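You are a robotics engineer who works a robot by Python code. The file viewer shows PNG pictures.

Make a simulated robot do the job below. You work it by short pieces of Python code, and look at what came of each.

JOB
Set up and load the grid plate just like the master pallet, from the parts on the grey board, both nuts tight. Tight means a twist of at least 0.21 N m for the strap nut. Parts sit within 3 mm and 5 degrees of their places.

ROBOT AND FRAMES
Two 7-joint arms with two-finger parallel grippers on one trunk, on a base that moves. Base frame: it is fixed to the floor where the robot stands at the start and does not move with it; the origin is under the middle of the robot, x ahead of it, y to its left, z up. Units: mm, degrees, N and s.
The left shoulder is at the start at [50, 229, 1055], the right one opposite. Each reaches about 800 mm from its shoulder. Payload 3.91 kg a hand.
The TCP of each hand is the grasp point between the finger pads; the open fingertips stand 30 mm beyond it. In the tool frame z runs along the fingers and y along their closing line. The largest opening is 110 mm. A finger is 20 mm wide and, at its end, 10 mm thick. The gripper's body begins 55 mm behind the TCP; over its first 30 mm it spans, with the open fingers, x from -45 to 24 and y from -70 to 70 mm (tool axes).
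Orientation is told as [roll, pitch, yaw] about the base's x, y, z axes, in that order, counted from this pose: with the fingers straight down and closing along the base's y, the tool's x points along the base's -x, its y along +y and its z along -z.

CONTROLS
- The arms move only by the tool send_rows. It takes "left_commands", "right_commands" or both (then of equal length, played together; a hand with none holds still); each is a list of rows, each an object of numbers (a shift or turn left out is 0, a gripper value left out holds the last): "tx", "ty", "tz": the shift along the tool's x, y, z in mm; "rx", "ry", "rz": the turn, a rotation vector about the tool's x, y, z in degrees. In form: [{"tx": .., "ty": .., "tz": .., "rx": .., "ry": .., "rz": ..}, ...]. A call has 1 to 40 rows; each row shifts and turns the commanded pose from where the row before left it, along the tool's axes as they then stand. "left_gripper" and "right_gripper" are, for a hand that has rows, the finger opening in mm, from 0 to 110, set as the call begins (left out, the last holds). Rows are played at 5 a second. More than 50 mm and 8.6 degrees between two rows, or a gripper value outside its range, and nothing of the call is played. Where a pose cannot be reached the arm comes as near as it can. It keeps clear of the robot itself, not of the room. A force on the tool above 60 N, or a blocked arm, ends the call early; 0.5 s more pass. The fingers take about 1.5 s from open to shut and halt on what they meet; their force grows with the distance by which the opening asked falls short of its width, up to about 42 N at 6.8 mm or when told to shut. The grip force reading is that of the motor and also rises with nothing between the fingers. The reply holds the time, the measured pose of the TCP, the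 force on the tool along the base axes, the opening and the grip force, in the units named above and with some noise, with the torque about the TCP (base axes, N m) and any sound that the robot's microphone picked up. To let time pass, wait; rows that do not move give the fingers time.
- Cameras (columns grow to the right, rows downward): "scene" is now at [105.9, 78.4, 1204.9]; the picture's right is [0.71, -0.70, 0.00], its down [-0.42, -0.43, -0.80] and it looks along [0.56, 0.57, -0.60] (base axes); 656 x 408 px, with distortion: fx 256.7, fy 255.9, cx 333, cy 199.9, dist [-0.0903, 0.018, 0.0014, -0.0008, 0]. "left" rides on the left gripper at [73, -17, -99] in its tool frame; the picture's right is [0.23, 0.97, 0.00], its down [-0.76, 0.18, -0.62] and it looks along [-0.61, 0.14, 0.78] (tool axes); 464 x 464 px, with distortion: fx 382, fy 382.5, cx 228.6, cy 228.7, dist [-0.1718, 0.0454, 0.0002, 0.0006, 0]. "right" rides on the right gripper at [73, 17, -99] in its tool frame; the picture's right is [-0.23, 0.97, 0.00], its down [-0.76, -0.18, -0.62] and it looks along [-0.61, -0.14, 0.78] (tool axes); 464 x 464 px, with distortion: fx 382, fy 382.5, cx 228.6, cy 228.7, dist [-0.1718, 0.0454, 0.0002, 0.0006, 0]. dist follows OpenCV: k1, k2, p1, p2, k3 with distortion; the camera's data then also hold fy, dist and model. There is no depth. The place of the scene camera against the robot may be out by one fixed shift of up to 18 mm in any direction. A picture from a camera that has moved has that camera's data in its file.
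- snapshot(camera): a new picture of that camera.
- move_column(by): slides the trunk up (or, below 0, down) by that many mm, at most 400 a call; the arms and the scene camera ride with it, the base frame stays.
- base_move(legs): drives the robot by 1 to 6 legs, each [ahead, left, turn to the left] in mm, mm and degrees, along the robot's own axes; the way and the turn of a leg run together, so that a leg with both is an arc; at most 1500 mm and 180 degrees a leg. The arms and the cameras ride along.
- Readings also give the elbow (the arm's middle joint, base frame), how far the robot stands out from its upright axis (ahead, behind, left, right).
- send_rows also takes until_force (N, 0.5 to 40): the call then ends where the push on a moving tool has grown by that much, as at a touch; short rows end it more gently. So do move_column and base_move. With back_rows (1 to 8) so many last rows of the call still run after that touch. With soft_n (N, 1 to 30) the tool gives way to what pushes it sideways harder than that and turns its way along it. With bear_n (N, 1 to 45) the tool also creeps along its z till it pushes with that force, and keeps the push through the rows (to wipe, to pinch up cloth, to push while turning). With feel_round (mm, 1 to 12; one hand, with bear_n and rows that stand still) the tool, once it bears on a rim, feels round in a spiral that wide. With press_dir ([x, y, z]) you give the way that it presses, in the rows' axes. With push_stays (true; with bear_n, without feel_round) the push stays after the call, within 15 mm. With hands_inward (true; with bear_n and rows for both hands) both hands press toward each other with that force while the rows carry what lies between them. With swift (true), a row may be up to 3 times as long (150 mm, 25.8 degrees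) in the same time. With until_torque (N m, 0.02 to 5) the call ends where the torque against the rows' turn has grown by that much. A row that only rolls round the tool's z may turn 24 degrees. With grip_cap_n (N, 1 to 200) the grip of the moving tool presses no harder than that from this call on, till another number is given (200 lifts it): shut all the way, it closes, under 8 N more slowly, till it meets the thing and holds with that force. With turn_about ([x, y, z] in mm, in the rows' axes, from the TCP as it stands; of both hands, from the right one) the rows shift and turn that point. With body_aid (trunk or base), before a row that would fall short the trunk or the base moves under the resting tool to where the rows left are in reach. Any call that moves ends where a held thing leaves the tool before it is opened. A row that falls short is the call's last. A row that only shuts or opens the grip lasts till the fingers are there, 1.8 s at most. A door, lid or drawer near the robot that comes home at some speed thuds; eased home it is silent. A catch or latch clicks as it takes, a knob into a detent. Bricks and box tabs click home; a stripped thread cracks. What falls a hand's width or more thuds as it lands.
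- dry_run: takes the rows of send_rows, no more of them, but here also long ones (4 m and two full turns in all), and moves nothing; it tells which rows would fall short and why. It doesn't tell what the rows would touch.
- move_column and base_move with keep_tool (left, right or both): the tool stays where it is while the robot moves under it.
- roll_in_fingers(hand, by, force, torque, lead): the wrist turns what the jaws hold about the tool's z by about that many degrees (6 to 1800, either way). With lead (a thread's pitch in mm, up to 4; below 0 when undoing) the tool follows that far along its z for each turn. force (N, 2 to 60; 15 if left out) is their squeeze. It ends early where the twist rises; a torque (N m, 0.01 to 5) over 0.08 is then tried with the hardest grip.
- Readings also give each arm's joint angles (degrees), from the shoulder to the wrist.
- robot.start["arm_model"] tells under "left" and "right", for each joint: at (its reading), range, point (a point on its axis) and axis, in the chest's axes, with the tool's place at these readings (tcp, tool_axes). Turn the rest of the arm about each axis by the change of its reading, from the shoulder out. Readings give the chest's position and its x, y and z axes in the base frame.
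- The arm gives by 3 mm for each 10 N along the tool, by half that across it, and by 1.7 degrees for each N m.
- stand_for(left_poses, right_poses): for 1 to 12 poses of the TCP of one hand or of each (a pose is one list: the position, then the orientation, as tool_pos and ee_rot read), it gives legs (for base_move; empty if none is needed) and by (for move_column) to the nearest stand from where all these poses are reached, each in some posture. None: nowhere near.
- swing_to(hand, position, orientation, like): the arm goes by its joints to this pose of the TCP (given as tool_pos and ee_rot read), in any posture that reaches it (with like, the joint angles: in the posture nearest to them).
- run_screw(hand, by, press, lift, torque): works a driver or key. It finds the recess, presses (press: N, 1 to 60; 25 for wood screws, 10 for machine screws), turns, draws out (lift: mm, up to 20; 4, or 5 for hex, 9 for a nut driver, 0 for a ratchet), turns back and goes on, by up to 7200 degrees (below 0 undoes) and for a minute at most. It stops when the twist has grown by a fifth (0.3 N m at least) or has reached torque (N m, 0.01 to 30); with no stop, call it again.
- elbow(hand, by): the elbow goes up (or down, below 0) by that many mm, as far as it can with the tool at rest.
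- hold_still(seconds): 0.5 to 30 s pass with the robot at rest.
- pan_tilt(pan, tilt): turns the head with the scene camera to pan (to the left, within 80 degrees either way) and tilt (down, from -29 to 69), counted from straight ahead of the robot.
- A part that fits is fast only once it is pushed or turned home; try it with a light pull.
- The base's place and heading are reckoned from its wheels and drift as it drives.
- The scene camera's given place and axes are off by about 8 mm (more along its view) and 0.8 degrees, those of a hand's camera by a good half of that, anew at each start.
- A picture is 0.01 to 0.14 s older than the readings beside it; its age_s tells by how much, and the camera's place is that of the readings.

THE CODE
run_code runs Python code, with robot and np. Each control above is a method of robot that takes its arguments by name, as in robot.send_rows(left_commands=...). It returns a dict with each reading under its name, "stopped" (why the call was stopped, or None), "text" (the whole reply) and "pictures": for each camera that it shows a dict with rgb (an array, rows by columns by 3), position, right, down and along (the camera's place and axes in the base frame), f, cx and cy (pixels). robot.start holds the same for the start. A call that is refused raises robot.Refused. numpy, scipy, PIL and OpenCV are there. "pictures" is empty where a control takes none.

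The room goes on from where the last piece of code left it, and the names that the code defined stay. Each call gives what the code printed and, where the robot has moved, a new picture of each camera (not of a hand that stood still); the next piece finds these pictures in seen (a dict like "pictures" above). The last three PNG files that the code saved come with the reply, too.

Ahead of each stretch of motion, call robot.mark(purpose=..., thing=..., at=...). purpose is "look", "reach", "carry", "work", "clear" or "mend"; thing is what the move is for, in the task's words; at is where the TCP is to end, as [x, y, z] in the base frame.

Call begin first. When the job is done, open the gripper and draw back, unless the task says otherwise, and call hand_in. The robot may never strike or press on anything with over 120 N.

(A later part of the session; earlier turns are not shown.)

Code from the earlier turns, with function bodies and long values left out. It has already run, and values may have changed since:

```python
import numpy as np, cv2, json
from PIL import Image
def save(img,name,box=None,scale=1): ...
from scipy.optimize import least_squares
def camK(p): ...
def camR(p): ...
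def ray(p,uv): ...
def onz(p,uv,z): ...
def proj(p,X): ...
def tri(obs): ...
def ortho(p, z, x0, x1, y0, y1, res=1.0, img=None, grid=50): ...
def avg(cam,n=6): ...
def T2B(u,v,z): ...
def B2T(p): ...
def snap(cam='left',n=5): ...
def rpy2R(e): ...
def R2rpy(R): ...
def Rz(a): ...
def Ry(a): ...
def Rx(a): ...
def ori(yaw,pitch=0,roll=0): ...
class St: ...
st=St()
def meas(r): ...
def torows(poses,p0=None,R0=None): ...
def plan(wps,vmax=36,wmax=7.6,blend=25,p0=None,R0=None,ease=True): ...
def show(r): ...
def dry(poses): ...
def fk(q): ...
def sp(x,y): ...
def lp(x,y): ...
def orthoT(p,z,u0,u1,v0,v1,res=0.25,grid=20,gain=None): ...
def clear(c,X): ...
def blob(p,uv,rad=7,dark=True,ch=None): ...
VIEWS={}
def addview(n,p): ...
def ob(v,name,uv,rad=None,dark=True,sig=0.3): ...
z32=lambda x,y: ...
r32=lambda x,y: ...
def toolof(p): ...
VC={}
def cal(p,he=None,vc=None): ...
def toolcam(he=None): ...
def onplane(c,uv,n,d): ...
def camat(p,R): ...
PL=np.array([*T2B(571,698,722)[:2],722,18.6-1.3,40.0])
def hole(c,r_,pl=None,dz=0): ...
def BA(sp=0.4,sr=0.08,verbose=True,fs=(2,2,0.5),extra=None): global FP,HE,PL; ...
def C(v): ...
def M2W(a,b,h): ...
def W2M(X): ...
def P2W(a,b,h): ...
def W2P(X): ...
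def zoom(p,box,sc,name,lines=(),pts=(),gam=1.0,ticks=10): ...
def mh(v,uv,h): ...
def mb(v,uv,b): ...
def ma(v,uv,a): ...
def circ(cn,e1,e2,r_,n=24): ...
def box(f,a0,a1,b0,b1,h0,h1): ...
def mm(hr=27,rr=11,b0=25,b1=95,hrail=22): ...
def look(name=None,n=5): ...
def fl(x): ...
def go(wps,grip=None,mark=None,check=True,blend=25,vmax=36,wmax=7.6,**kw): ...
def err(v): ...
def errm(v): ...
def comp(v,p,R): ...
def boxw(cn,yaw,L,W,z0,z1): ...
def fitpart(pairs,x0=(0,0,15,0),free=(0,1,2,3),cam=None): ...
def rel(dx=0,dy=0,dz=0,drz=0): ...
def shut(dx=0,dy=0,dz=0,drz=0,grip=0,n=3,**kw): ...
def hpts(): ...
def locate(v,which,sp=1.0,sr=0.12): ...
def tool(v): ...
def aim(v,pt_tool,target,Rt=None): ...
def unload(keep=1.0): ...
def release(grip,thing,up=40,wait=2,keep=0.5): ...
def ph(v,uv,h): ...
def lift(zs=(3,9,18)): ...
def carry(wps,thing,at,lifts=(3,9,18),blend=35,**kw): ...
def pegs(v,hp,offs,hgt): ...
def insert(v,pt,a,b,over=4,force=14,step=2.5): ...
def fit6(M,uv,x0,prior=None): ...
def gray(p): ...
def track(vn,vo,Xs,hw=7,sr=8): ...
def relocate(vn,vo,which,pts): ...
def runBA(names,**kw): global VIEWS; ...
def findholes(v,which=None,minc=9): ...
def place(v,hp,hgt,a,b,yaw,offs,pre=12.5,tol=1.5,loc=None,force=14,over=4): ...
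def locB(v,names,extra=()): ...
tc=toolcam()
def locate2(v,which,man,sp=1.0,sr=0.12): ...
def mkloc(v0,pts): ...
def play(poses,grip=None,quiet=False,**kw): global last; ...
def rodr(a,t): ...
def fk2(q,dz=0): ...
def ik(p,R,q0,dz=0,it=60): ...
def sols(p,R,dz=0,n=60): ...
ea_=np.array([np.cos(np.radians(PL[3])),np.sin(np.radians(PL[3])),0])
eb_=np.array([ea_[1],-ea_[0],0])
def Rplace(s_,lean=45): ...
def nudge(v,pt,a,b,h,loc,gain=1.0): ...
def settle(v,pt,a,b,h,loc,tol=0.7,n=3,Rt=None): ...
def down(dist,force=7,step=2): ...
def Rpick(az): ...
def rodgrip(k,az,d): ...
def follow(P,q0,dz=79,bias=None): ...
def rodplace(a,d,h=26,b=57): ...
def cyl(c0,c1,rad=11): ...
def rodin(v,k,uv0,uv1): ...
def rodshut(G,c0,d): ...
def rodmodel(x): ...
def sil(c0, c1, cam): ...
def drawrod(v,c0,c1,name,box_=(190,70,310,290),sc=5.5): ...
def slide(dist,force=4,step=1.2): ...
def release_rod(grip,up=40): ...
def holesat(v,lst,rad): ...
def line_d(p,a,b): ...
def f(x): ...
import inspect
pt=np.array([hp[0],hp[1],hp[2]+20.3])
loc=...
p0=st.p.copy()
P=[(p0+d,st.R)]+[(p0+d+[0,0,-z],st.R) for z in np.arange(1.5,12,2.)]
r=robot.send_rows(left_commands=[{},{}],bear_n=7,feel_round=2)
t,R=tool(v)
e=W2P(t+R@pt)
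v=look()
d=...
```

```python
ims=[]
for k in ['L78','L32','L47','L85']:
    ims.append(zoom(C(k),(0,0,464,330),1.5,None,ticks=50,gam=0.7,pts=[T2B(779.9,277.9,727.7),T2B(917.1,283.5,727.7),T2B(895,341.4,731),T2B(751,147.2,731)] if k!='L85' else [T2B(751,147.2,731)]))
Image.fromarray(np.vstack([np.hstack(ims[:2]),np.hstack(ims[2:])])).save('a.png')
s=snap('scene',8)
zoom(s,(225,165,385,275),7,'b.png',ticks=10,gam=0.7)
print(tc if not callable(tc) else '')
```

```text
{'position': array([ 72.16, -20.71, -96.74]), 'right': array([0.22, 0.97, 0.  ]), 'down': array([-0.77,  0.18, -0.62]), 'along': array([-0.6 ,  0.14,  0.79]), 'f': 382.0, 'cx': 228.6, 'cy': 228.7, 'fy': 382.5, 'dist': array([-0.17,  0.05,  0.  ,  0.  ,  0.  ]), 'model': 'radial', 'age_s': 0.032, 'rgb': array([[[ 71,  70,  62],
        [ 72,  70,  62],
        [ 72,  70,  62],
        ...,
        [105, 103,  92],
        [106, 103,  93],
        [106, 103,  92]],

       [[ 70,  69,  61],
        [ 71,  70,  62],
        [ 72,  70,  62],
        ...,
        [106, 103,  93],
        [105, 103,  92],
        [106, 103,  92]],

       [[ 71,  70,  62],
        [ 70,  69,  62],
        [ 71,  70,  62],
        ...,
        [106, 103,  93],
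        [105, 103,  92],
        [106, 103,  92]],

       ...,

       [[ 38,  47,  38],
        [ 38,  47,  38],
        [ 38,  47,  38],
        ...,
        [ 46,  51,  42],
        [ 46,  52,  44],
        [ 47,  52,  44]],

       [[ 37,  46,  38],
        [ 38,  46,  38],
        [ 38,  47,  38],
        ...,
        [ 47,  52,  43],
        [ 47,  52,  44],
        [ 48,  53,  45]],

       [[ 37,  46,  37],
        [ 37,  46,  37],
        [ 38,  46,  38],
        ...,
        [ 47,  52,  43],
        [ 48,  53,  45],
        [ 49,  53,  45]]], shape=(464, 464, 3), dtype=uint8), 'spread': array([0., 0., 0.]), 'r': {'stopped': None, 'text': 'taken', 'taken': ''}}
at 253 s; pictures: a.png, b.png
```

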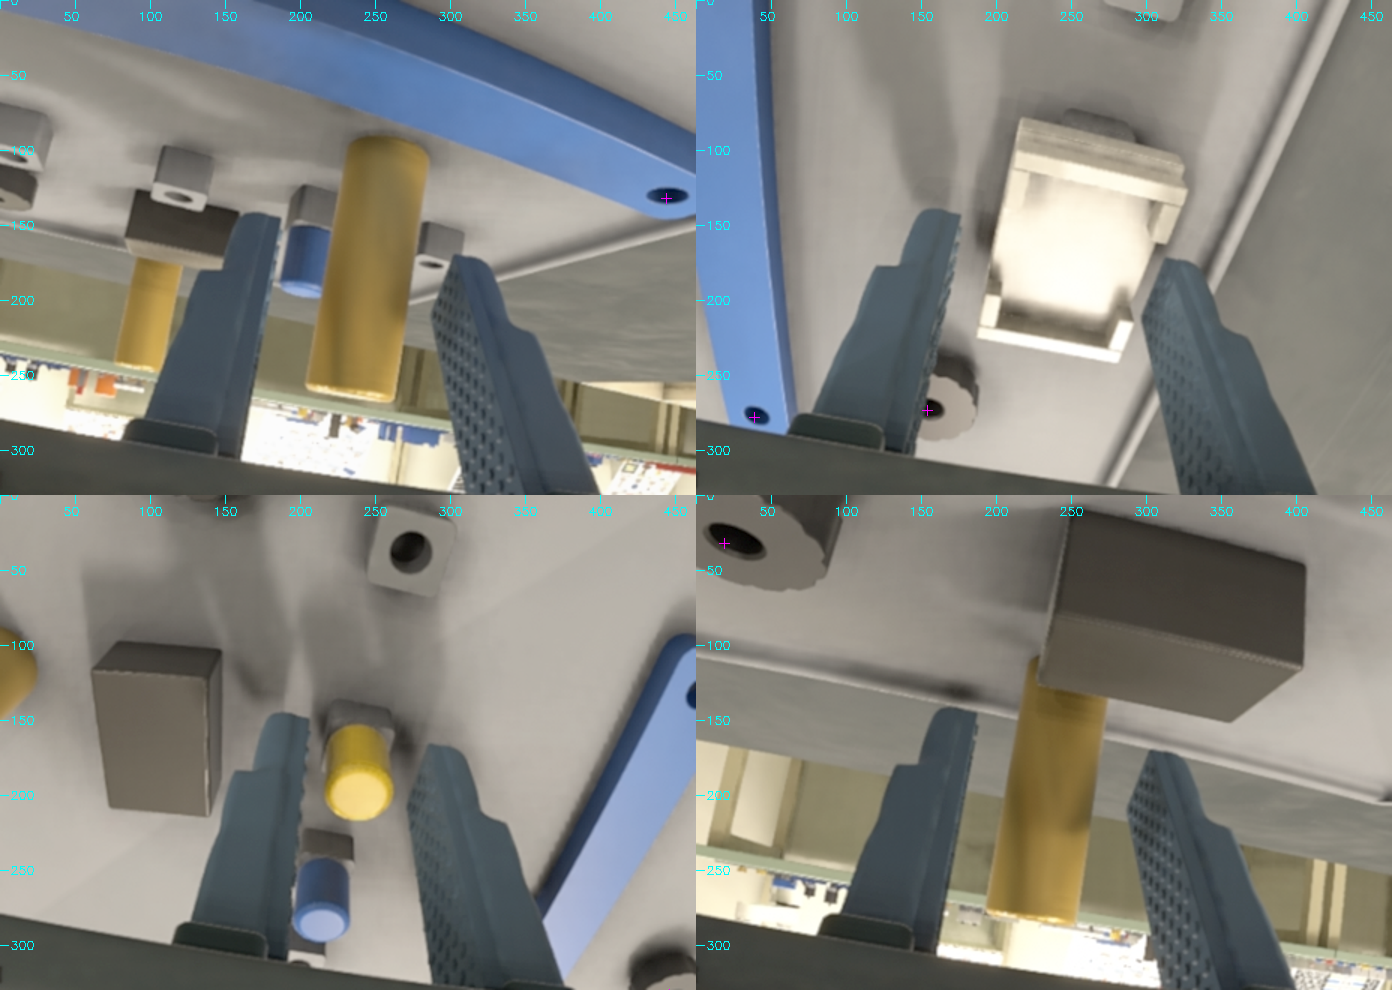

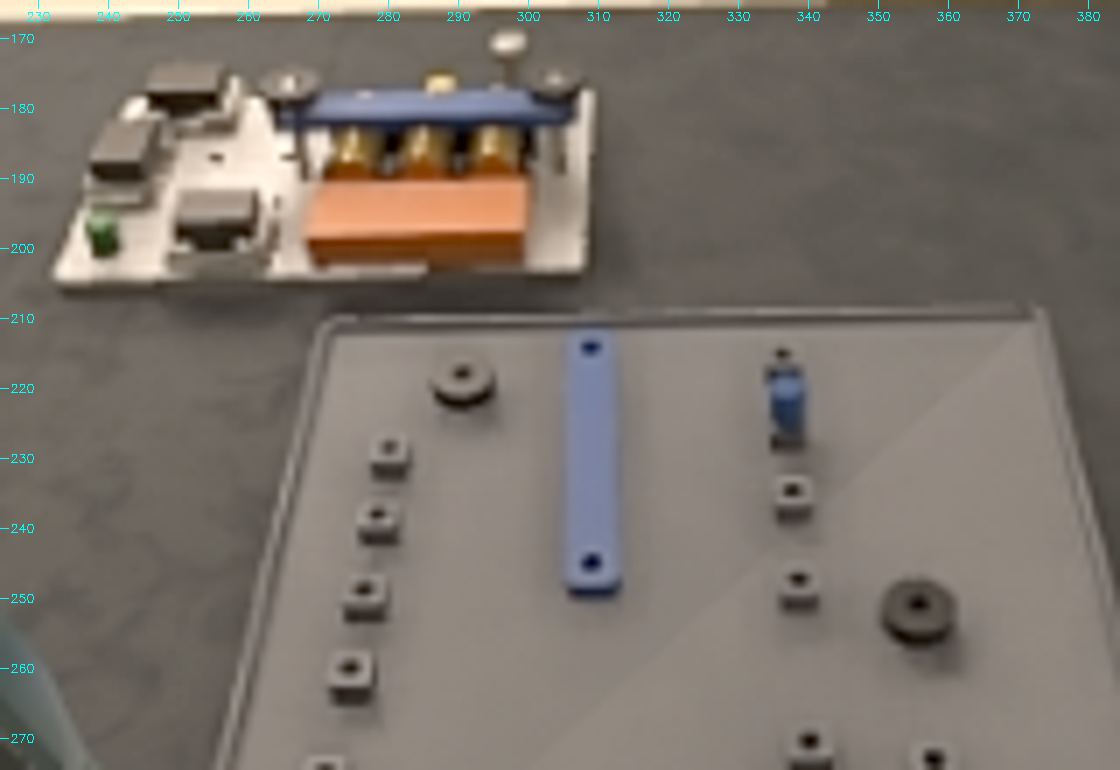

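```python
a=zoom(C('L78'),(380,70,464,160),7,None,ticks=10,gam=0.7)
b=zoom(C('L32'),(0,230,84,320),7,None,ticks=10,gam=0.7)
Image.fromarray(np.hstack([a,b])).save('a.png')
a=zoom(C('L85'),(0,0,110,80),6,None,ticks=10,gam=0.7)
b=zoom(C('L13'),(70,150,180,230),6,None,ticks=10,gam=0.7)
Image.fromarray(np.hstack([a,b])).save('b.png')
zoom(C('L78'),(100,0,464,160),3.5,'c.png',ticks=10,gam=0.7)
```

```text
at 253 s; pictures: a.png, b.png, c.png
```

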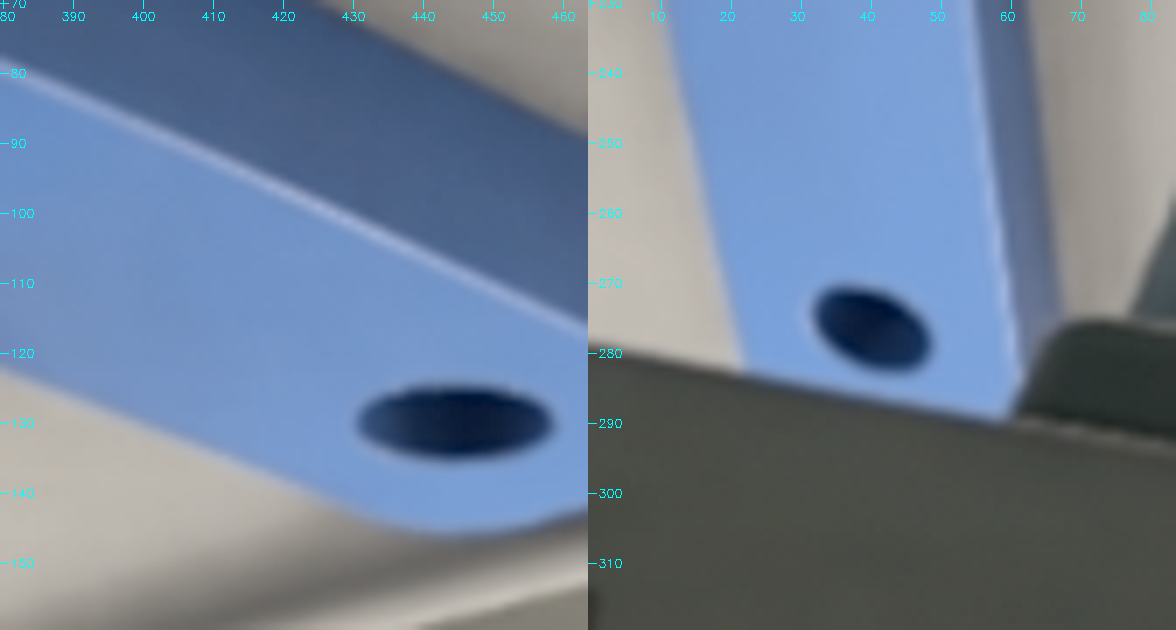

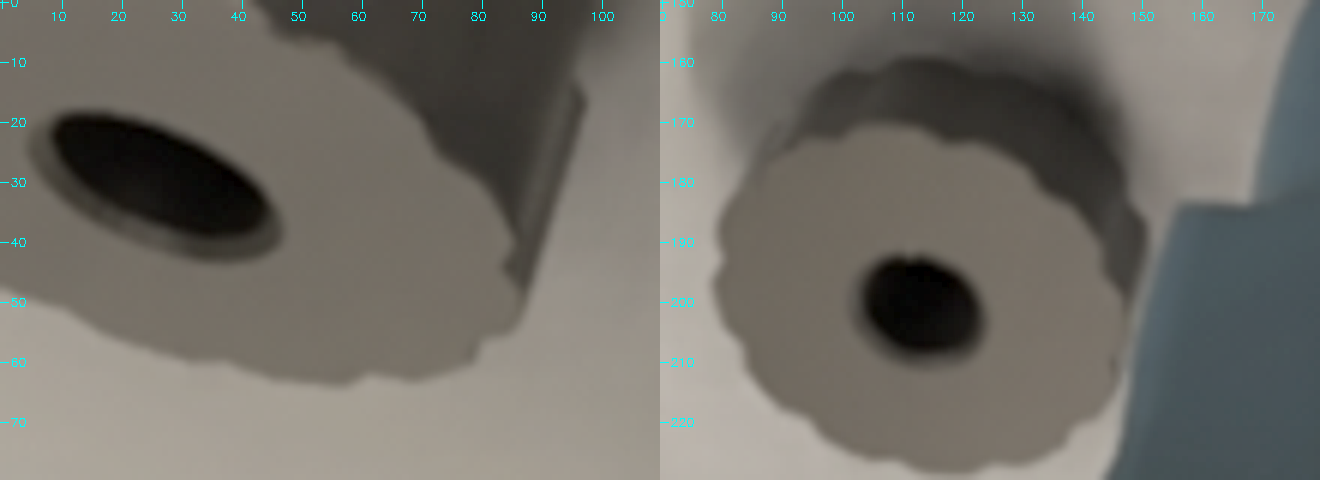

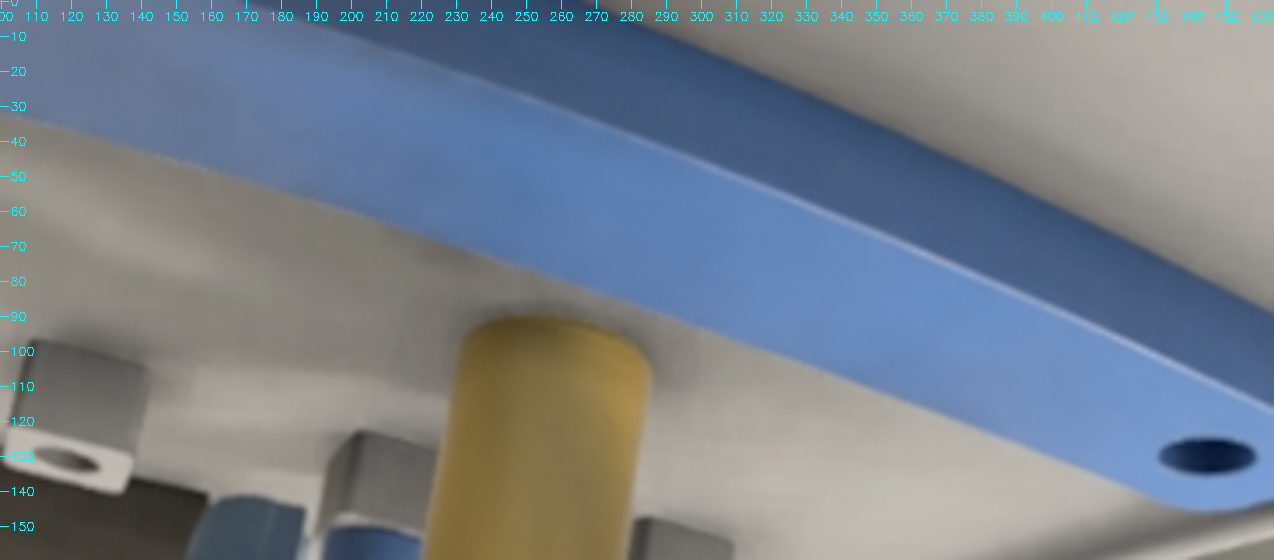

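```python
def tz(k,uvs,z): return np.array([B2T(onz(C(k),np.array(u,float),z)) for u in uvs])
def fitcirc(P):
    A=np.c_[2*P[:,:2],np.ones(len(P))]; s=np.linalg.lstsq(A,(P[:,:2]**2).sum(1),rcond=None)[0]; return s[:2],2*np.sqrt(s[2]+s[:2]@s[:2])
z=727.7
print('hole L78',fitcirc(tz('L78',[(430.6,130),(444.5,124.6),(458.6,130.2),(444.5,135.4),(434,126.3),(455,133.7),(434,133.6),(455,126.5)],z)))
print('hole L32',fitcirc(tz('L32',[(31.7,274.5),(37.5,270.5),(48.7,278.5),(43,282.9),(35,280),(45,272.8)],z)))
print('edges L78',tz('L78',[(250,28),(380,78.5),(460,114.5),(110,34),(200,60),(380,122),(420,138)],z))
print('bottom L78',tz('L78',[(290,7),(430,71.5),(460,87.5)],717.7))
print('edges L32',tz('L32',[(11,232),(22,282),(55,232),(61,282)],z),tz('L32',[(62.5,232),(67,272)],717.7))
for z in (730,731,732):
    print(z,'nut L13',fitcirc(tz('L13',[(78.3,197),(79.2,187),(85,176.5),(106,170.3),(124,174),(138,183),(147.5,203),(144,216),(131,227),(116,228.5),(101,224.5),(87,215)],z)),fitcirc(tz('L13',[(103.5,200),(111.5,192.3),(123.5,202),(114.5,209)],z)),fitcirc(tz('L13',[(101.5,200),(111.5,191),(124.8,202),(114.5,211.3)],z)))
    print(z,'nut L85',fitcirc(tz('L85',[(4,24),(25,19),(47,38),(35,43.3),(15,37.5)],z)),fitcirc(tz('L85',[(57,8),(80,31),(87,50),(70,63),(52,64),(30,60),(6,50)],z)))
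```

```text
hole L78 (array([916.01, 284.55]), np.float64(8.92352427588156))
hole L32 (array([915.84, 284.56]), np.float64(8.953907354250736))
edges L78 [[840.16 291.75 727.7 ]
 [878.62 293.81 727.7 ]
 [909.98 295.39 727.7 ]
 [807.97 268.95 727.7 ]
 [833.9  270.21 727.7 ]
 [897.26 273.27 727.7 ]
 [915.84 273.94 727.7 ]]
bottom L78 [[849.4  292.68 717.7 ]
 [897.36 294.28 717.7 ]
 [910.86 294.55 717.7 ]]
edges L32 [[888.8  272.68 727.7 ]
 [922.65 274.09 727.7 ]
 [883.67 294.14 727.7 ]
 [916.89 295.33 727.7 ]] [[892.01 293.96 717.7 ]
 [919.79 295.19 717.7 ]]
730 nut L13 (array([754.02, 145.76]), np.float64(30.22529978445057)) (array([753.91, 146.16]), np.float64(8.668775076928073)) (array([754.23, 146.04]), np.float64(10.337340399036833))
730 nut L85 (array([752.14, 146.45]), np.float64(10.602952832121133)) (array([752.34, 146.64]), np.float64(30.23740550762123))
731 nut L13 (array([753.28, 145.97]), np.float64(29.99879455536525)) (array([753.17, 146.37]), np.float64(8.603812185105978)) (array([753.49, 146.25]), np.float64(10.259873453513505))
731 nut L85 (array([752.98, 148.18]), np.float64(10.38889406464253)) (array([753.17, 148.37]), np.float64(29.626954640267993))
732 nut L13 (array([752.54, 146.18]), np.float64(29.77228932628859)) (array([752.43, 146.58]), np.float64(8.538849293105377)) (array([752.75, 146.46]), np.float64(10.182406507761739))
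732 nut L85 (array([753.81, 149.9 ]), np.float64(10.17483529713639)) (array([754.  , 150.09]), np.float64(29.016503772828226))
at 253 s; pictures: none, as the robot has not moved
```

```python
g=T2B(838,280.9,751.5); Rg=ori(18.6+2.6,0,0)
go([(st.p+[0,0,28],st.R),(g+[0,0,85],Rg),(g+[0,0,22],Rg),(g,Rg)],grip=40,mark=('reach','strap',g-[0,0,3]))
v=look()
zoom(C(v),(100,0,360,330),3,'a.png',ticks=10,gam=0.7,pts=[T2B(780,278.3,727.7),T2B(915.9,284.5,727.7)])
```

```text
t 257.3 pos [705.6, 532.8, 750.3] rot [0.1, -0.1, 21.3] F [-0.5, 0.4, 0.3] T [-0.01, -0.01, -0.01] open 40.0 gf 0.0 q [45.3, 62.5, -59.9, 65.8, 76.6, -72.6, 50.1] elb [447.1, 653.6, 1033.7] stop None
   >> ["left joints allow a turn about the tool's z of: [220.0, -120.0]"]
   cmd-meas [-1.   0.7  1.2] [-0.13  0.06 -0.1 ]
L99 tool [703.1 532.3 751.8] [836.2 280.2 751.8] minus cmd [-1.5 -1.2  0.3] [0.18 0.05 0.24]
at 257 s; pictures: scene, left, a.png
```

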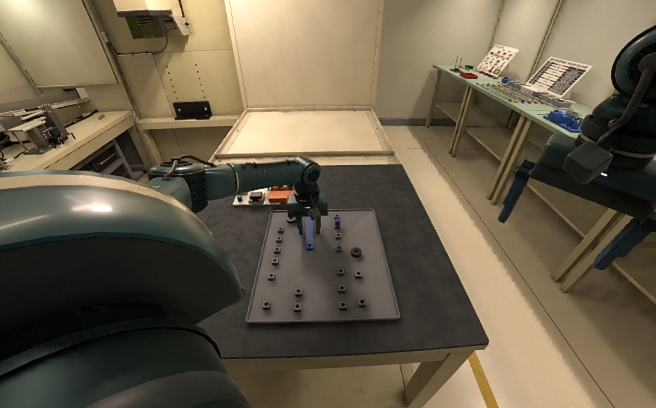

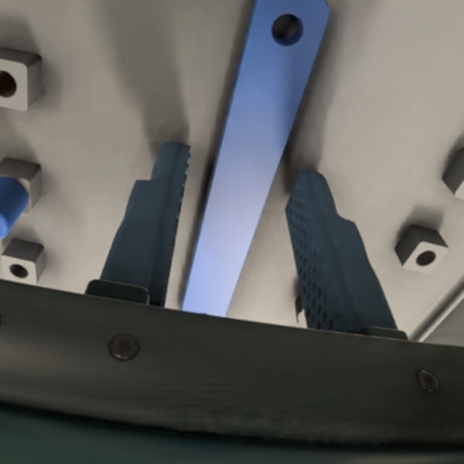

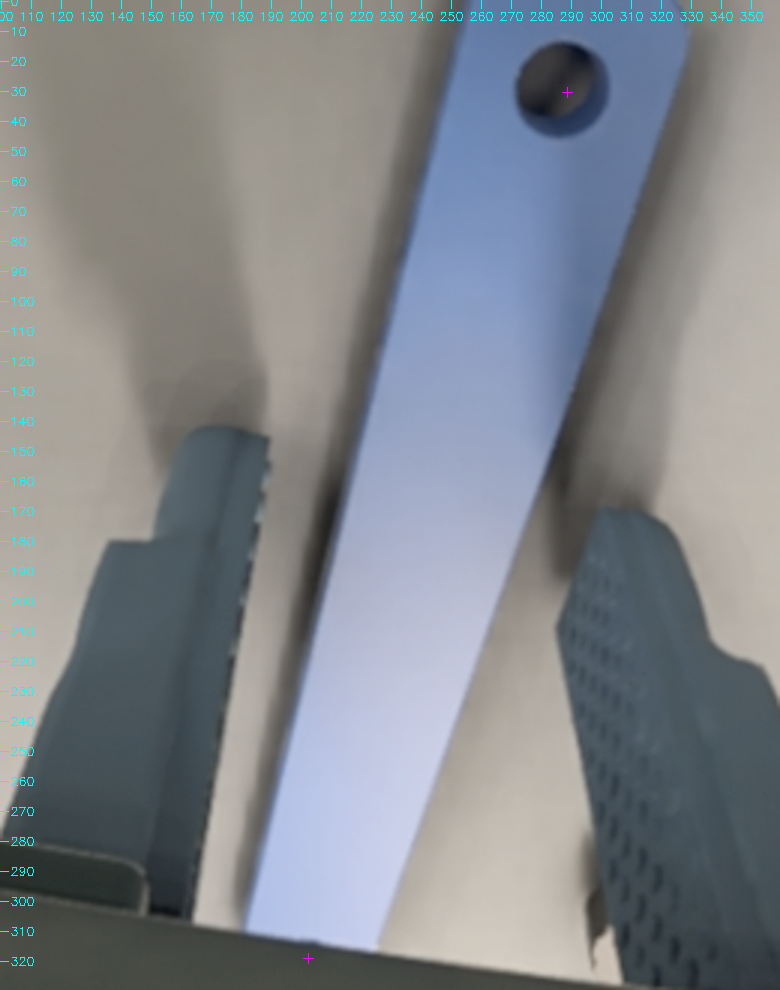

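```python
from scipy.ndimage import map_coordinates, gaussian_filter
def edgepts(v,segs,chan,rad=4):
    im=VIEWS[v]['rgb'].astype(float); G=chan(im); G=gaussian_filter(G,0.6); out=[]
    for p,n in segs:
        s=np.linspace(-rad,rad,8*rad+1); q=np.array(p)[None]+s[:,None]*np.array(n)[None]
        f=map_coordinates(G,[q[:,1],q[:,0]],order=3,mode='nearest'); d=np.abs(np.gradient(f)); i=d.argmax()
        w=np.clip(d-0.6*d[i],0,None); w[np.abs(s-s[i])>1.5]=0
        out.append(np.array(p)+(w@s/w.sum())*np.array(n))
    return np.array(out)
tcam=toolcam()
def tz_(uv,z): return onz(tcam,np.array(uv,float),z)
def strapfit(v,x0,z=None,W=21.5):
    x=np.array(x0,float)  # hole x,y, top z, yaw
    for it in range(3):
        Rr=Rz(x[3]); segs=[];kind=[]
        for s in np.arange(-6,-125,-6.):
            for sg in(-1,1):
                P=Rr@np.array([s,sg*W/2,0])+x[:3]; uv=proj(tcam,P); n=proj(tcam,P+Rr@[0,sg,0])-uv; n/=np.linalg.norm(n)
                if uv[1]>300 or (x[0]+s<16 and x[0]+s>-45 and VIEWS[v]['open']<30): continue
                segs.append((uv,n));kind.append(sg)
        E=edgepts(v,segs,lambda im:im[...,2]*1.0-0.6*im[...,0],3); kind=np.array(kind)
        segs=[]
        for a in np.arange(0,360,20):
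            d=np.array([np.cos(np.radians(a)),np.sin(np.radians(a)),0]); P=x[:3]+4.5*d; uv=proj(tcam,P); n=proj(tcam,P+d)-uv; segs.append((uv,n/np.linalg.norm(n)))
        H=edgepts(v,segs,lambda im:im[...,2],2)
        def f(y):
            zz=y[2]; e=(tz_(E,zz)-y[:3])@Rz(y[3]); h=tz_(H,zz)-y[:3]
            return np.r_[e[:,1]-kind*y[4]/2,np.linalg.norm(h[:,:2],axis=1)-y[5]/2,(y[2]-z)*10 if z is not None else (y[4]-W)*10]
        o=least_squares(f,np.r_[x,W,9],loss='soft_l1',f_scale=0.1); x=o.x[:4]
    print('strap hole x,y,z,yaw,W,D',o.x.round(2),'rms',o.fun.std().round(2)); e=(tz_(E,x[2])-x[:3])@Rz(x[3])
    for sg in(-1,1): print(sg,np.polyfit(e[kind==sg,0],e[kind==sg,1],1))
    return x
xs=strapfit(v,(56.5,0,24,0),z=24)
xs2=strapfit(v,xs)
print(tz_([(188.5,145.5),(301,168.5)],29.3))
```

```text
strap hole x,y,z,yaw,W,D [56.27  0.24 24.    0.32 21.86  9.27] rms 0.06
-1 [ -0.   -10.97]
1 [ 0.   10.93]
strap hole x,y,z,yaw,W,D [56.53 -0.1  22.02  0.32 21.5   9.12] rms 0.05
-1 [ -0.   -10.79]
1 [ 0.   10.75]
[[  9.35 -21.59  29.3 ]
 [  9.56  21.24  29.3 ]]
at 257 s; pictures: none, as the robot has not moved
```

```python
r=shut(0,0,2.8,0.3,n=4)
v=look()
xs=strapfit(v,(56.5,0,21,0),z=21); xs2=strapfit(v,xs)
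zoom(C(v),(100,0,360,330),3,'a.png',ticks=10,gam=0.7)
```

```text
t 258.1 pos [703.7, 532.9, 748.3] rot [-0.1, 0.0, 20.9] F [0.0, 1.0, 1.2] T [-0.03, 0.03, 0.01] open 20.9 gf 41.5 q [45.1, 62.4, -59.9, 65.5, 76.6, -72.3, 49.5] elb [446.7, 654.8, 1032.6] stop None
   >> ["left joints allow a turn about the tool's z of: [220.0, -120.0]"]
   cmd-meas [0.9 0.6 0.4] [0.09 0.04 0.  ]
L100 tool [702.6 534.3 749.2] [836.3 282.3 749.2] minus cmd [-2.1  0.8  0.5] [0.01 0.01 0.04]
strap hole x,y,z,yaw,W,D [56.42 -0.33 21.    0.08 21.62  9.18] rms 0.26
-1 [ -0.01 -11.05]
1 [ 0.  10.8]
strap hole x,y,z,yaw,W,D [56.54 -0.48 20.11  0.11 21.5   9.11] rms 0.29
-1 [ -0.01 -11.03]
1 [-0.   10.72]
at 258 s; pictures: scene, left, a.png
```

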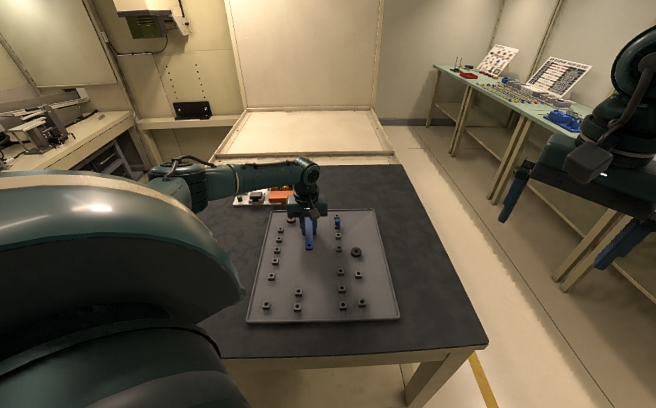

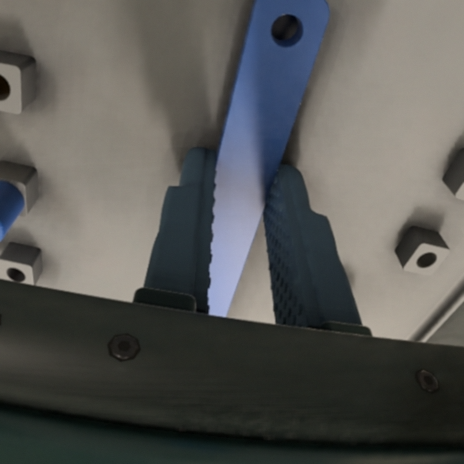

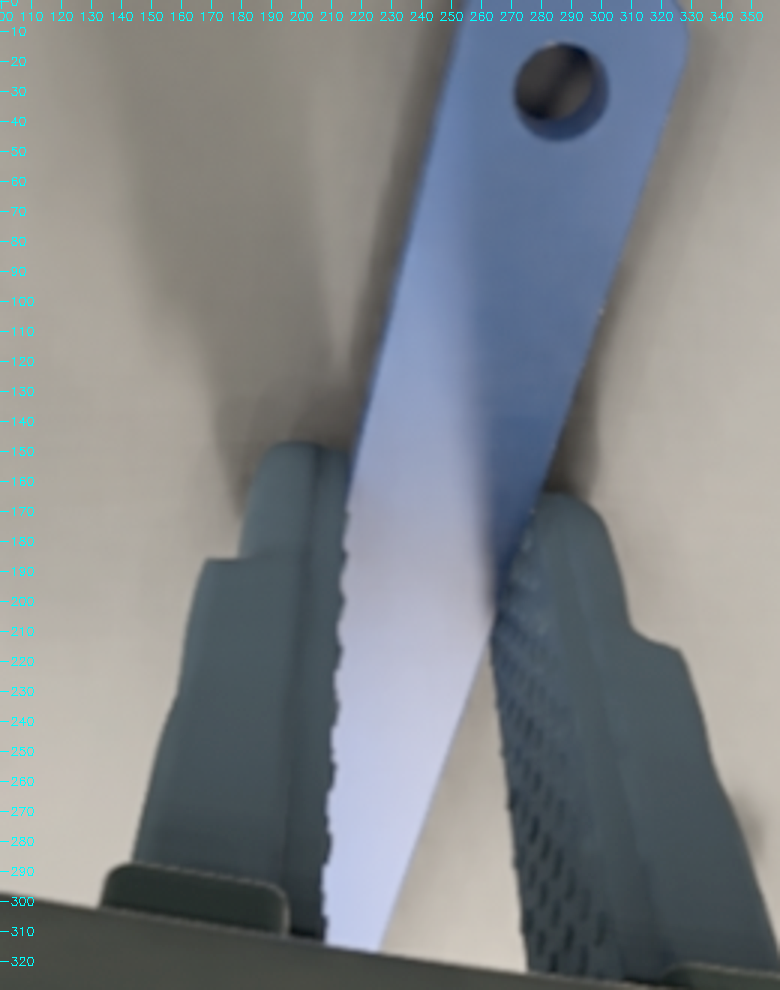

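```python
src=inspect.getsource(strapfit).replace("(x[0]+s<16 and x[0]+s>-45 and VIEWS[v]['open']<30)","(x[0]+s<18 and (x[0]+s>-22 or sg<0) and VIEWS[v]['open']<30)")
exec(src)
xs=strapfit(v,(56.5,0,21,0),z=21)
tgt=P2W(-28+56.4,60,60+31+9); Rt=ori(PL[3],0,0)
print(B2T(tgt))
p0=st.p.copy()
carry([(np.r_[p0[:2],850],st.R),(np.r_[tgt[:2],858],Rt),(tgt,Rt)],'strap',P2W(28.4,60,66.6),vmax=30)
v=look()
try: locate(v,None)
except Exception as ex: print(ex)
xs=strapfit(v,xs,z=21)
zoom(C(v),(0,0,464,330),2.4,'a.png',ticks=50,gam=0.8,pts=[P2W(-28,60,60),P2W(108,60,60)])
```

```text
strap hole x,y,z,yaw,W,D [56.42 -0.32 21.    0.15 21.71  9.18] rms 0.05
-1 [ -0.   -10.98]
1 [-0.   10.79]
[597.66 638.3  825.11]
t 263.1 pos [363.7, 795.2, 824.5] rot [0.1, 0.1, 17.2] F [0.8, 0.1, -0.8] T [-0.01, 0.0, -0.01] open 20.9 gf 42.0 q [47.1, 132.0, -110.2, 112.2, 105.7, -32.4, 12.0] elb [201.4, 760.9, 1267.0] stop None
   >> ["left joints allow a turn about the tool's z of: [180.0, -200.0]"]
   cmd-meas [-0.9  0.4  0.6] [-0.07 -0.13  0.13]
L101 tool [359.9 796.2 826.2] [595.  639.9 826.2] minus cmd [-3.   0.6  1.1] [0.15 0.15 0.01]
L101 1 holes; corr [ 0.69 -0.23  0.44 -0.01 -0.02  0.  ] maxres px 0.025 | tool in plate [ 26.33  58.92 101.57] rpy [0.17 0.08 0.01]
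strap hole x,y,z,yaw,W,D [56.37 -0.35 21.    0.68 22.24  9.32] rms 0.23
-1 [ -0.02 -11.58]
1 [-0.   11.06]
at 263 s; pictures: scene, left, a.png
```

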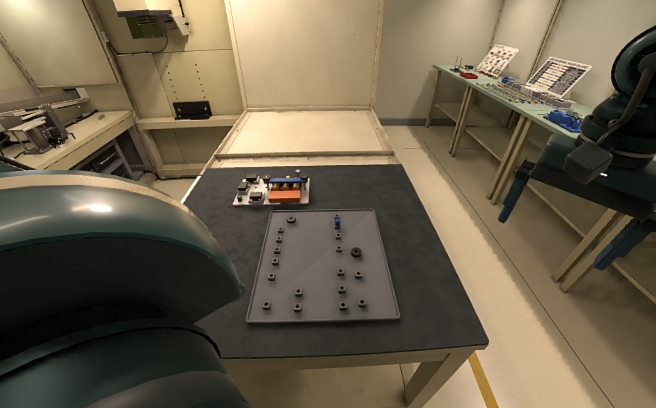

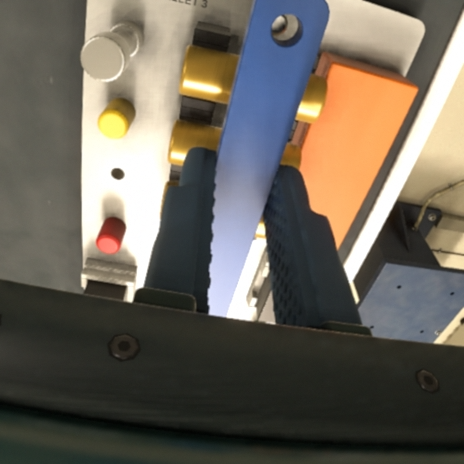

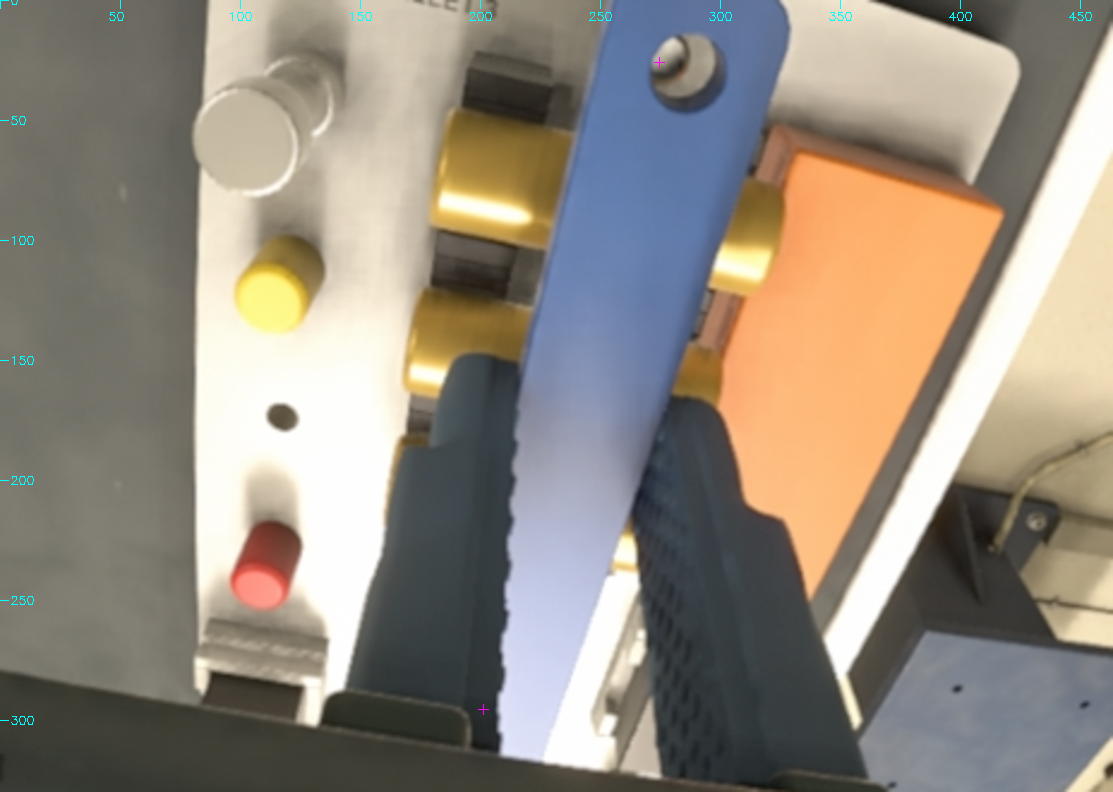

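```python
for k in VIEWS:
    p=VIEWS[k]
    if k in VC:
        try:
            t,R=tool(k); w=W2P(t)
            if abs(w[0]-60)<200 and abs(w[1]-60)<150: print(k,w.round(0),(R2rpy(R)-[0,0,PL[3]]).round(1),len(p['pts'][0]) if 'pts' in p else None,end=' | ')
        except Exception as ex: pass
a=zoom(C('L100'),(240,0,340,80),6,None,ticks=10,gam=0.8); b=zoom(C(v),(240,0,340,80),6,None,ticks=10,gam=0.8,lines=[[P2W(-28+3.5*np.cos(x),60+3.5*np.sin(x),60) for x in np.linspace(0,6.29,25)]])
c_=zoom(C('L100'),(180,230,280,320),6,None,ticks=10,gam=0.8); d=zoom(C(v),(180,230,280,320),6,None,ticks=10,gam=0.8)
Image.fromarray(np.vstack([np.hstack([a,b]),np.hstack([c_,d])])).save('a.png')
```

```text
L4 [106.   9. 166.] [   0.2    0.2 -102.2] None | L8 [39. 41. 56.] [ 0.1  0.2 -0.1] None | L9 [40. 40. 46.] [ 0.2 -0.2  0.2] None | L10 [40. 41. 35.] [-0.2  0.1  0.2] None | L11 [40. 40. 35.] [-0.2  0.1  0.2] None | L12 [40. 40. 80.] [-0.2 -0.1  0.3] None | L14 [42. 78. 51.] [ 0.1 -0.1  0.2] None | L15 [39. 79. 49.] [ 0.  -0.1  0.2] None | L16 [40. 81. 36.] [ 0.4 -0.1  0.3] None | L18 [40.  1. 63.] [-0.1  0.1  0. ] 10 | L19 [39.  4. 61.] [ 0.  -0.2  0.1] 11 | L20 [40.  4. 48.] [ 0.2 -0.2  0. ] 9 | L21 [39.  4. 92.] [0.1 0.  0.1] None | L23 [146.  -0.  48.] [ 0.1 -0.2  0.1] None | L24 [149.   0.  44.] [ 0.1 -0.2  0.1] None | L25 [149.   0.  31.] [ 0.3 -0.1  0.1] None | L26 [149.   1.  70.] [ 0.2 -0.2  0.1] None | L28 [189. 118.  49.] [ 0.2 -0.3  0. ] None | L29 [188. 121.  43.] [-0.2  0.3  0.1] None | L30 [188. 120.  31.] [ 0.2 -0.  -0.3] None | L31 [187. 119.  66.] [ 0.   0.  -0.3] None | L33 [200.  70.  46.] [  0.2   0.3 -89.8] None | L34 [200.  68.  44.] [  0.3  -0.1 -90.2] None | L35 [200.  68.  31.] [  0.5  -0.1 -90.2] None | L36 [199.  68.  66.] [ -0.1  -0.2 -90.3] None | L38 [198.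   1.  49.] [ 0.4 -0.2 -0.1] None | L39 [199.  -1.  45.] [-0.2 -0.2  0.4] 6 | L40 [199.  -1.  33.] [-0.1 -0.   0.5] 3 | L41 [200.  -1.  69.] [-0.2  0.1  0.4] None | L43 [119. 121.  49.] [ 0.1 -0.3  0.4] None | L44 [122. 119.  45.] [ 0.1  0.2 -0.1] 6 | L45 [121. 120.  32.] [ 0.1  0.1 -0.1] 5 | L46 [122. 120.  68.] [ 0.2  0.3 -0.1] None | L48 [ 39. 118.  48.] [ 0.2 -0.1  0.1] 2 | L49 [ 42. 121.  44.] [ 0.1 -0.1  0.1] 6 | L50 [ 41. 120.  33.] [ 0.2 -0.   0.1] 4 | L51 [ 41. 121.  65.] [0.1 0.1 0.1] None | L53 [  8. 154. 119.] [0.2 0.  0.2] None | L54 [ -2. 121.  72.] [0.3 0.  0.1] None | L55 [ -1. 120.  45.] [0.2 0.1 0.1] 7 | L56 [  0. 119.  33.] [0.3 0.1 0.2] 7 | L57 [  1. 120. 114.] [ 0.2 -0.1  0.2] 10 | L59 [177. 118.  56.] [ 0.4 -0.3  0.5] None | L60 [179. 121.  54.] [-0.1  0.3 -0. ] 4 | L61 [181. 119.  53.] [-0.1  0.1 -0.1] 4 | L62 [181. 119.  53.] [-0.1  0.1 -0.1] 4 | L63 [179. 119.  54.] [-0.1  0.1 -0.1] 4 | L64 [180. 120.  46.] [-0.1  0.1 -0. ] 4 | L65 [179. 120.  82.] [ 0.   0.1 -0.6] None | L67 [202.  60.  55.] [  0.2  -0.1 -89.8] None | L68 [200.  62.  55.] [  0.3   0.  -89.8] 8 | L69 [200.  61.  54.] [  0.2  -0.  -89.9] 8 | L70 [200.  60.  46.] [  0.1  -0.1 -89.9] 8 | L71 [199.  58.  79.] [ -0.   -0.2 -89.9] None | L73 [40. 76. 59.] [ -0.2  44.9 -90.1] None | L74 [40. 79. 47.] [ -0.   44.8 -90. ] 8 | L75 [40. 79. 42.] [ -0.2  45.1 -90.1] 8 | L76 [40. 76. 42.] [ -0.2  44.9 -90. ] 8 | L77 [39. 91. 82.] [ -0.   44.8 -90. ] 10 | L79 [78. 78. 60.] [  0.1  44.5 -90.1] 6 | L80 [74. 80. 48.] [ -0.   44.9 -89.7] 9 | L81 [77. 78. 47.] [  0.2  44.9 -89.5] 8 | L82 [76. 78. 42.] [  0.   44.9 -89.7] 7 | L83 [76. 77. 42.] [  0.2  44.9 -89.6] 7 | L84 [78. 95. 82.] [  0.2  44.7 -89.6] 12 | L86 [ 3. 77. 60.] [  0.3  45.1 -89.8] 7 | L87 [ 5. 79. 50.] [  0.2  45.2 -89.8] 9 | L88 [ 4.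 79. 45.] [  0.2  45.6 -89.7] 7 | L89 [ 5. 76. 46.] [  0.1  45.1 -89.7] 9 | L90 [ 5. 95. 85.] [  0.2  45.  -89.7] 9 | L92 [139.  -2.  56.] [ 0.5 -0.2  0. ] 7 | L93 [139.   1.  56.] [ 0.4 -0.2 -0.1] 7 | L94 [140.   2.  52.] [ 0.4 -0.3  0. ] 6 | L95 [140.   0.  52.] [ 0.5 -0.3 -0. ] 6 | L96 [138.   0.  52.] [ 0.6 -0.1 -0. ] 7 | L97 [140.  -1.  45.] [ 0.1 -0.2  0.1] 5 | L98 [140.  -2.  85.] [ 0.2 -0.1 -0. ] None | L101 [ 26.  59. 102.] [0.2 0.1 0. ] None | def cal(p,he=None,vc=None):
    he=HE if he is None else he
    t,R=toolof(p)
    if vc is not None: t=t+vc[:3]; R=Rot.from_rotvec(np.radians(vc[3:])).as_matrix()@R
    M=R@Rot.from_rotvec(np.radians(he[3:])).as_matrix()@CRn
    c=dict(p); c.update(position=t+R@(CTn+he[:3]),right=M[:,0],down=M[:,1],along=M[:,2]); return c

at 263 s; pictures: a.png
```

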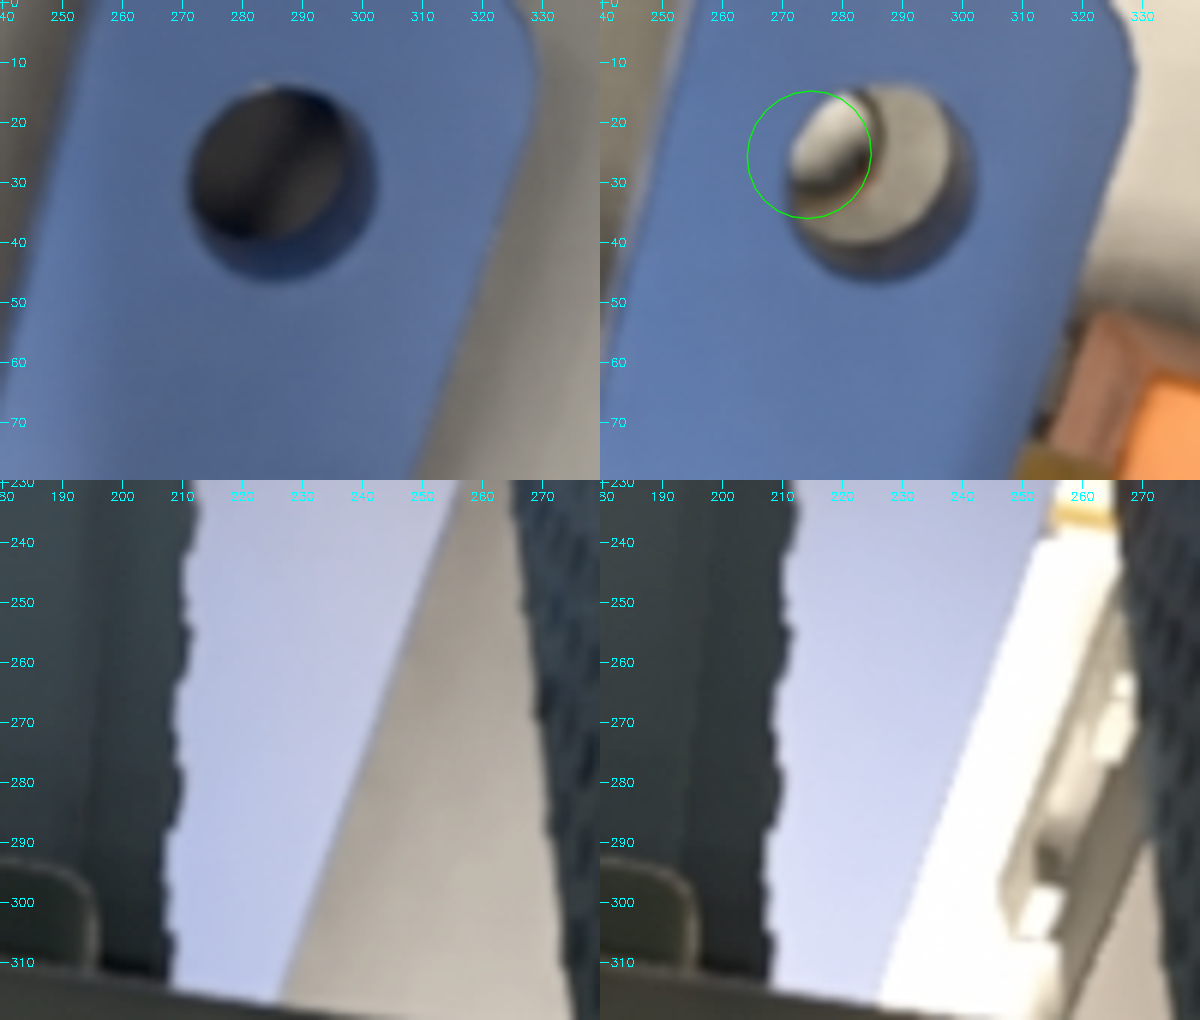

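```python
lum=lambda im:im.mean(2)
def lineobs(v,A,B,n,nrm,rad=4,chan=lum,cam=None):
    c=cam or C(v); segs=[];X=[]
    for f in np.linspace(0,1,n):
        P=np.array(A,float)*(1-f)+np.array(B,float)*f; W=P2W(*P); uv=proj(c,W)
        if not(6<uv[0]<457 and 3<uv[1]<280+0.13*uv[0]): continue
        d=proj(c,P2W(*(P+nrm)))-uv; segs.append((uv,d/np.linalg.norm(d))); X.append(P)
    return np.array(X),(edgepts(v,segs,chan,rad) if segs else np.zeros((0,2)))
np.set_printoptions(precision=2,suppress=True,linewidth=160)
for k in ['L57','L53','L54','L55','L51','L12','L16','L14','L101']:
    X,E=lineobs(k,(-30,140,0),(170,140,0),21,np.array([0,1,0]),7)
    if len(E): 
        Q=np.array([ph(k,e,0) for e in E]); print(k,Q[:,0].round(0),'\n   ',Q[:,1])
print()
for k in ['L101']:
    for nm,uv,h in [('fence',(330,62.5),21.3),('fence',(418.5,88),21.3),('yellow',(112.8,123.3),19),('red',(107.7,244.5),19),('steel',(101.8,58.5),46)]:
        print(nm,ph(k,uv,h))
```

```text
L57 [-30. -20. -10.  -0.  10.  20.  30.  40.  50.  60.  70.  80.  90. 100. 110. 120. 130. 140. 150. 160. 170.] 
    [142.1  142.15 142.13 142.1  142.12 142.09 142.12 136.01 135.72 135.56 135.44 135.34 135.24 137.31 136.42 135.27 135.26 134.94 144.   143.91 143.25]
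L53 [-30. -20. -10.  -0.  10.  20.  30.  40.  50.  60.  70.  80.  90. 100. 110. 120. 130. 140. 150. 160. 170.] 
    [142.14 142.17 142.2  142.11 142.18 142.22 142.24 142.24 138.73 144.46 144.64 143.33 140.83 143.5  137.82 140.22 136.71 136.04 134.55 143.9  141.94]
L54 [-30. -20. -10.  -0.  10.  20.  30.  40.  50.  60.  70.  80.  90. 100. 110. 120.] 
    [142.18 142.18 142.14 142.11 142.14 142.25 142.3  142.87 143.17 142.83 142.69 143.65 143.62 143.77 143.94 137.23]
L55 [-30. -20. -10.  -0.  10.  20.  30.  40.  50.  60.  70.  80.  90.] 
    [142.04 142.06 142.08 142.12 142.17 142.07 141.99 143.24 142.69 142.55 142.53 143.47 141.01]
L51 [-10.  -0.  10.  20.  30.  40.  50.  60.  70.  80.  90. 100. 110. 120. 130. 140. 150. 160.] 
    [142.18 142.13 142.11 142.19 142.15 142.14 141.69 141.02 137.08 141.21 140.84 140.94 137.64 137.05 136.7  136.23 136.56 135.62]
L12 [ 10.  20.  30.  40.  50.  60.  70.  80.  90. 100. 110. 120. 130. 140. 150. 160. 170.] 
    [142.09 142.06 142.1  142.02 142.18 142.13 142.13 142.15 142.14 142.19 142.14 142.27 142.15 142.09 142.18 142.21 142.22]
L16 [-10.  -0.  10.  20.  30.  40.  50.  60.  70.  80.  90. 100. 110. 120.] 
    [142.18 142.25 142.29 142.34 142.38 142.41 142.39 142.35 142.38 142.45 142.42 142.43 142.35 142.38]
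L14 [ -0.  10.  20.  30.  40.  50.  60.  70.  80.  90. 100. 110. 120. 130. 140.] 
    [142.38 142.39 142.38 142.36 142.36 142.44 142.39 142.43 142.39 142.37 142.38 142.39 142.43 142.52 142.52]
L101 [-10.  -0.  10.  20.  30.  40.  50.  60.  70.  80.  90. 100. 110. 120. 130. 140. 150. 160. 170.] 
    [142.19 142.19 143.35 142.32 142.24 142.16 142.36 142.26 142.23 142.28 142.4  142.34 142.26 142.37 142.41 142.29 142.21 142.34 143.41]

fence [-13.86  25.28  21.3 ]
fence [-14.39 -21.2   21.3 ]
yellow [ 39.09 120.22  19.  ]
red [121.04 119.69  19.  ]
steel [ -0.39 120.45  46.  ]
at 263 s; pictures: none, as the robot has not moved
```

```python
for k in ['L101','L21','L12','L19','L57','L53']:
    X,E=lineobs(k,(-40,-22,0),(60,-22,0),21,np.array([0,1,0]),6)
    if len(E): 
        Q=np.array([ph(k,e,0) for e in E]); print(k,Q[:,0].round(0),'\n   ',Q[:,1])
    X,E=lineobs(k,(-48,-12,0),(-48,30,0),8,np.array([1,0,0]),8)
    if len(E): 
        Q=np.array([ph(k,e,0) for e in E]); print('  near edge',Q[:,0])
zoom(C(v),(300,0,450,150),6,'a.png',ticks=10,gam=0.8,lines=[[P2W(-48,30,0),P2W(-48,-22.15,0),P2W(40,-22.15,0)]])
```

```text
L101 [-40. -35. -30. -25. -20. -15. -10.  -5.  -0.   5.  10.  15.  20.  25.  30.  35.  40.  45.  50.  55.  60.] 
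    [-21.86 -22.99 -23.02 -23.03 -23.01 -23.05 -18.59 -25.47 -20.95 -23.2  -21.77 -18.74 -20.09 -20.61 -22.12 -23.12 -18.33 -22.84 -20.99 -20.72 -24.39]
  near edge [-44.57]
L21 [-20. -15. -10.  -5.  -0.   5.  10.  15.  20.  25.  30.  35.  40.  45.  50.  55.  60.] 
    [-22.22 -22.19 -24.74 -24.78 -24.8  -24.85 -24.93 -24.87 -24.93 -24.94 -24.94 -24.93 -24.97 -24.97 -24.93 -24.98 -24.96]
L12 [-35. -30. -25. -20. -15. -10.  -5.  -0.   5.  10.  15.  20.  25.  30.  35.  40.  45.  50.  55.  60.] 
    [-22.15 -22.2  -22.14 -22.14 -22.19 -22.15 -22.13 -22.22 -22.18 -22.15 -22.19 -22.22 -22.19 -22.16 -22.2  -22.22 -22.2  -22.21 -22.16 -22.16]
L19 [-25. -20. -15. -10.  -5.  -0.   5.  10.  15.  20.  25.  30.  35.  40.  45.  50.  55.  60.] 
    [-21.61 -21.59 -21.63 -21.7  -24.31 -20.96 -23.84 -19.42 -19.4  -22.81 -20.86 -22.99 -24.45 -22.63 -22.82 -24.32 -24.6  -20.41]
L57 [-5. -0.  5. 10. 15. 20. 25. 30. 35. 40. 45. 50. 55. 60.] 
    [-17.66 -26.55 -26.41 -23.66 -20.2  -22.07 -23.11 -20.42 -26.05 -18.77 -21.   -22.97 -22.52 -23.99]
  near edge [-43.82 -43.89 -43.89 -43.89 -43.91]
L53 [50. 55. 60.] 
    [-19.97 -17.82 -17.93]
at 263 s; pictures: a.png
```

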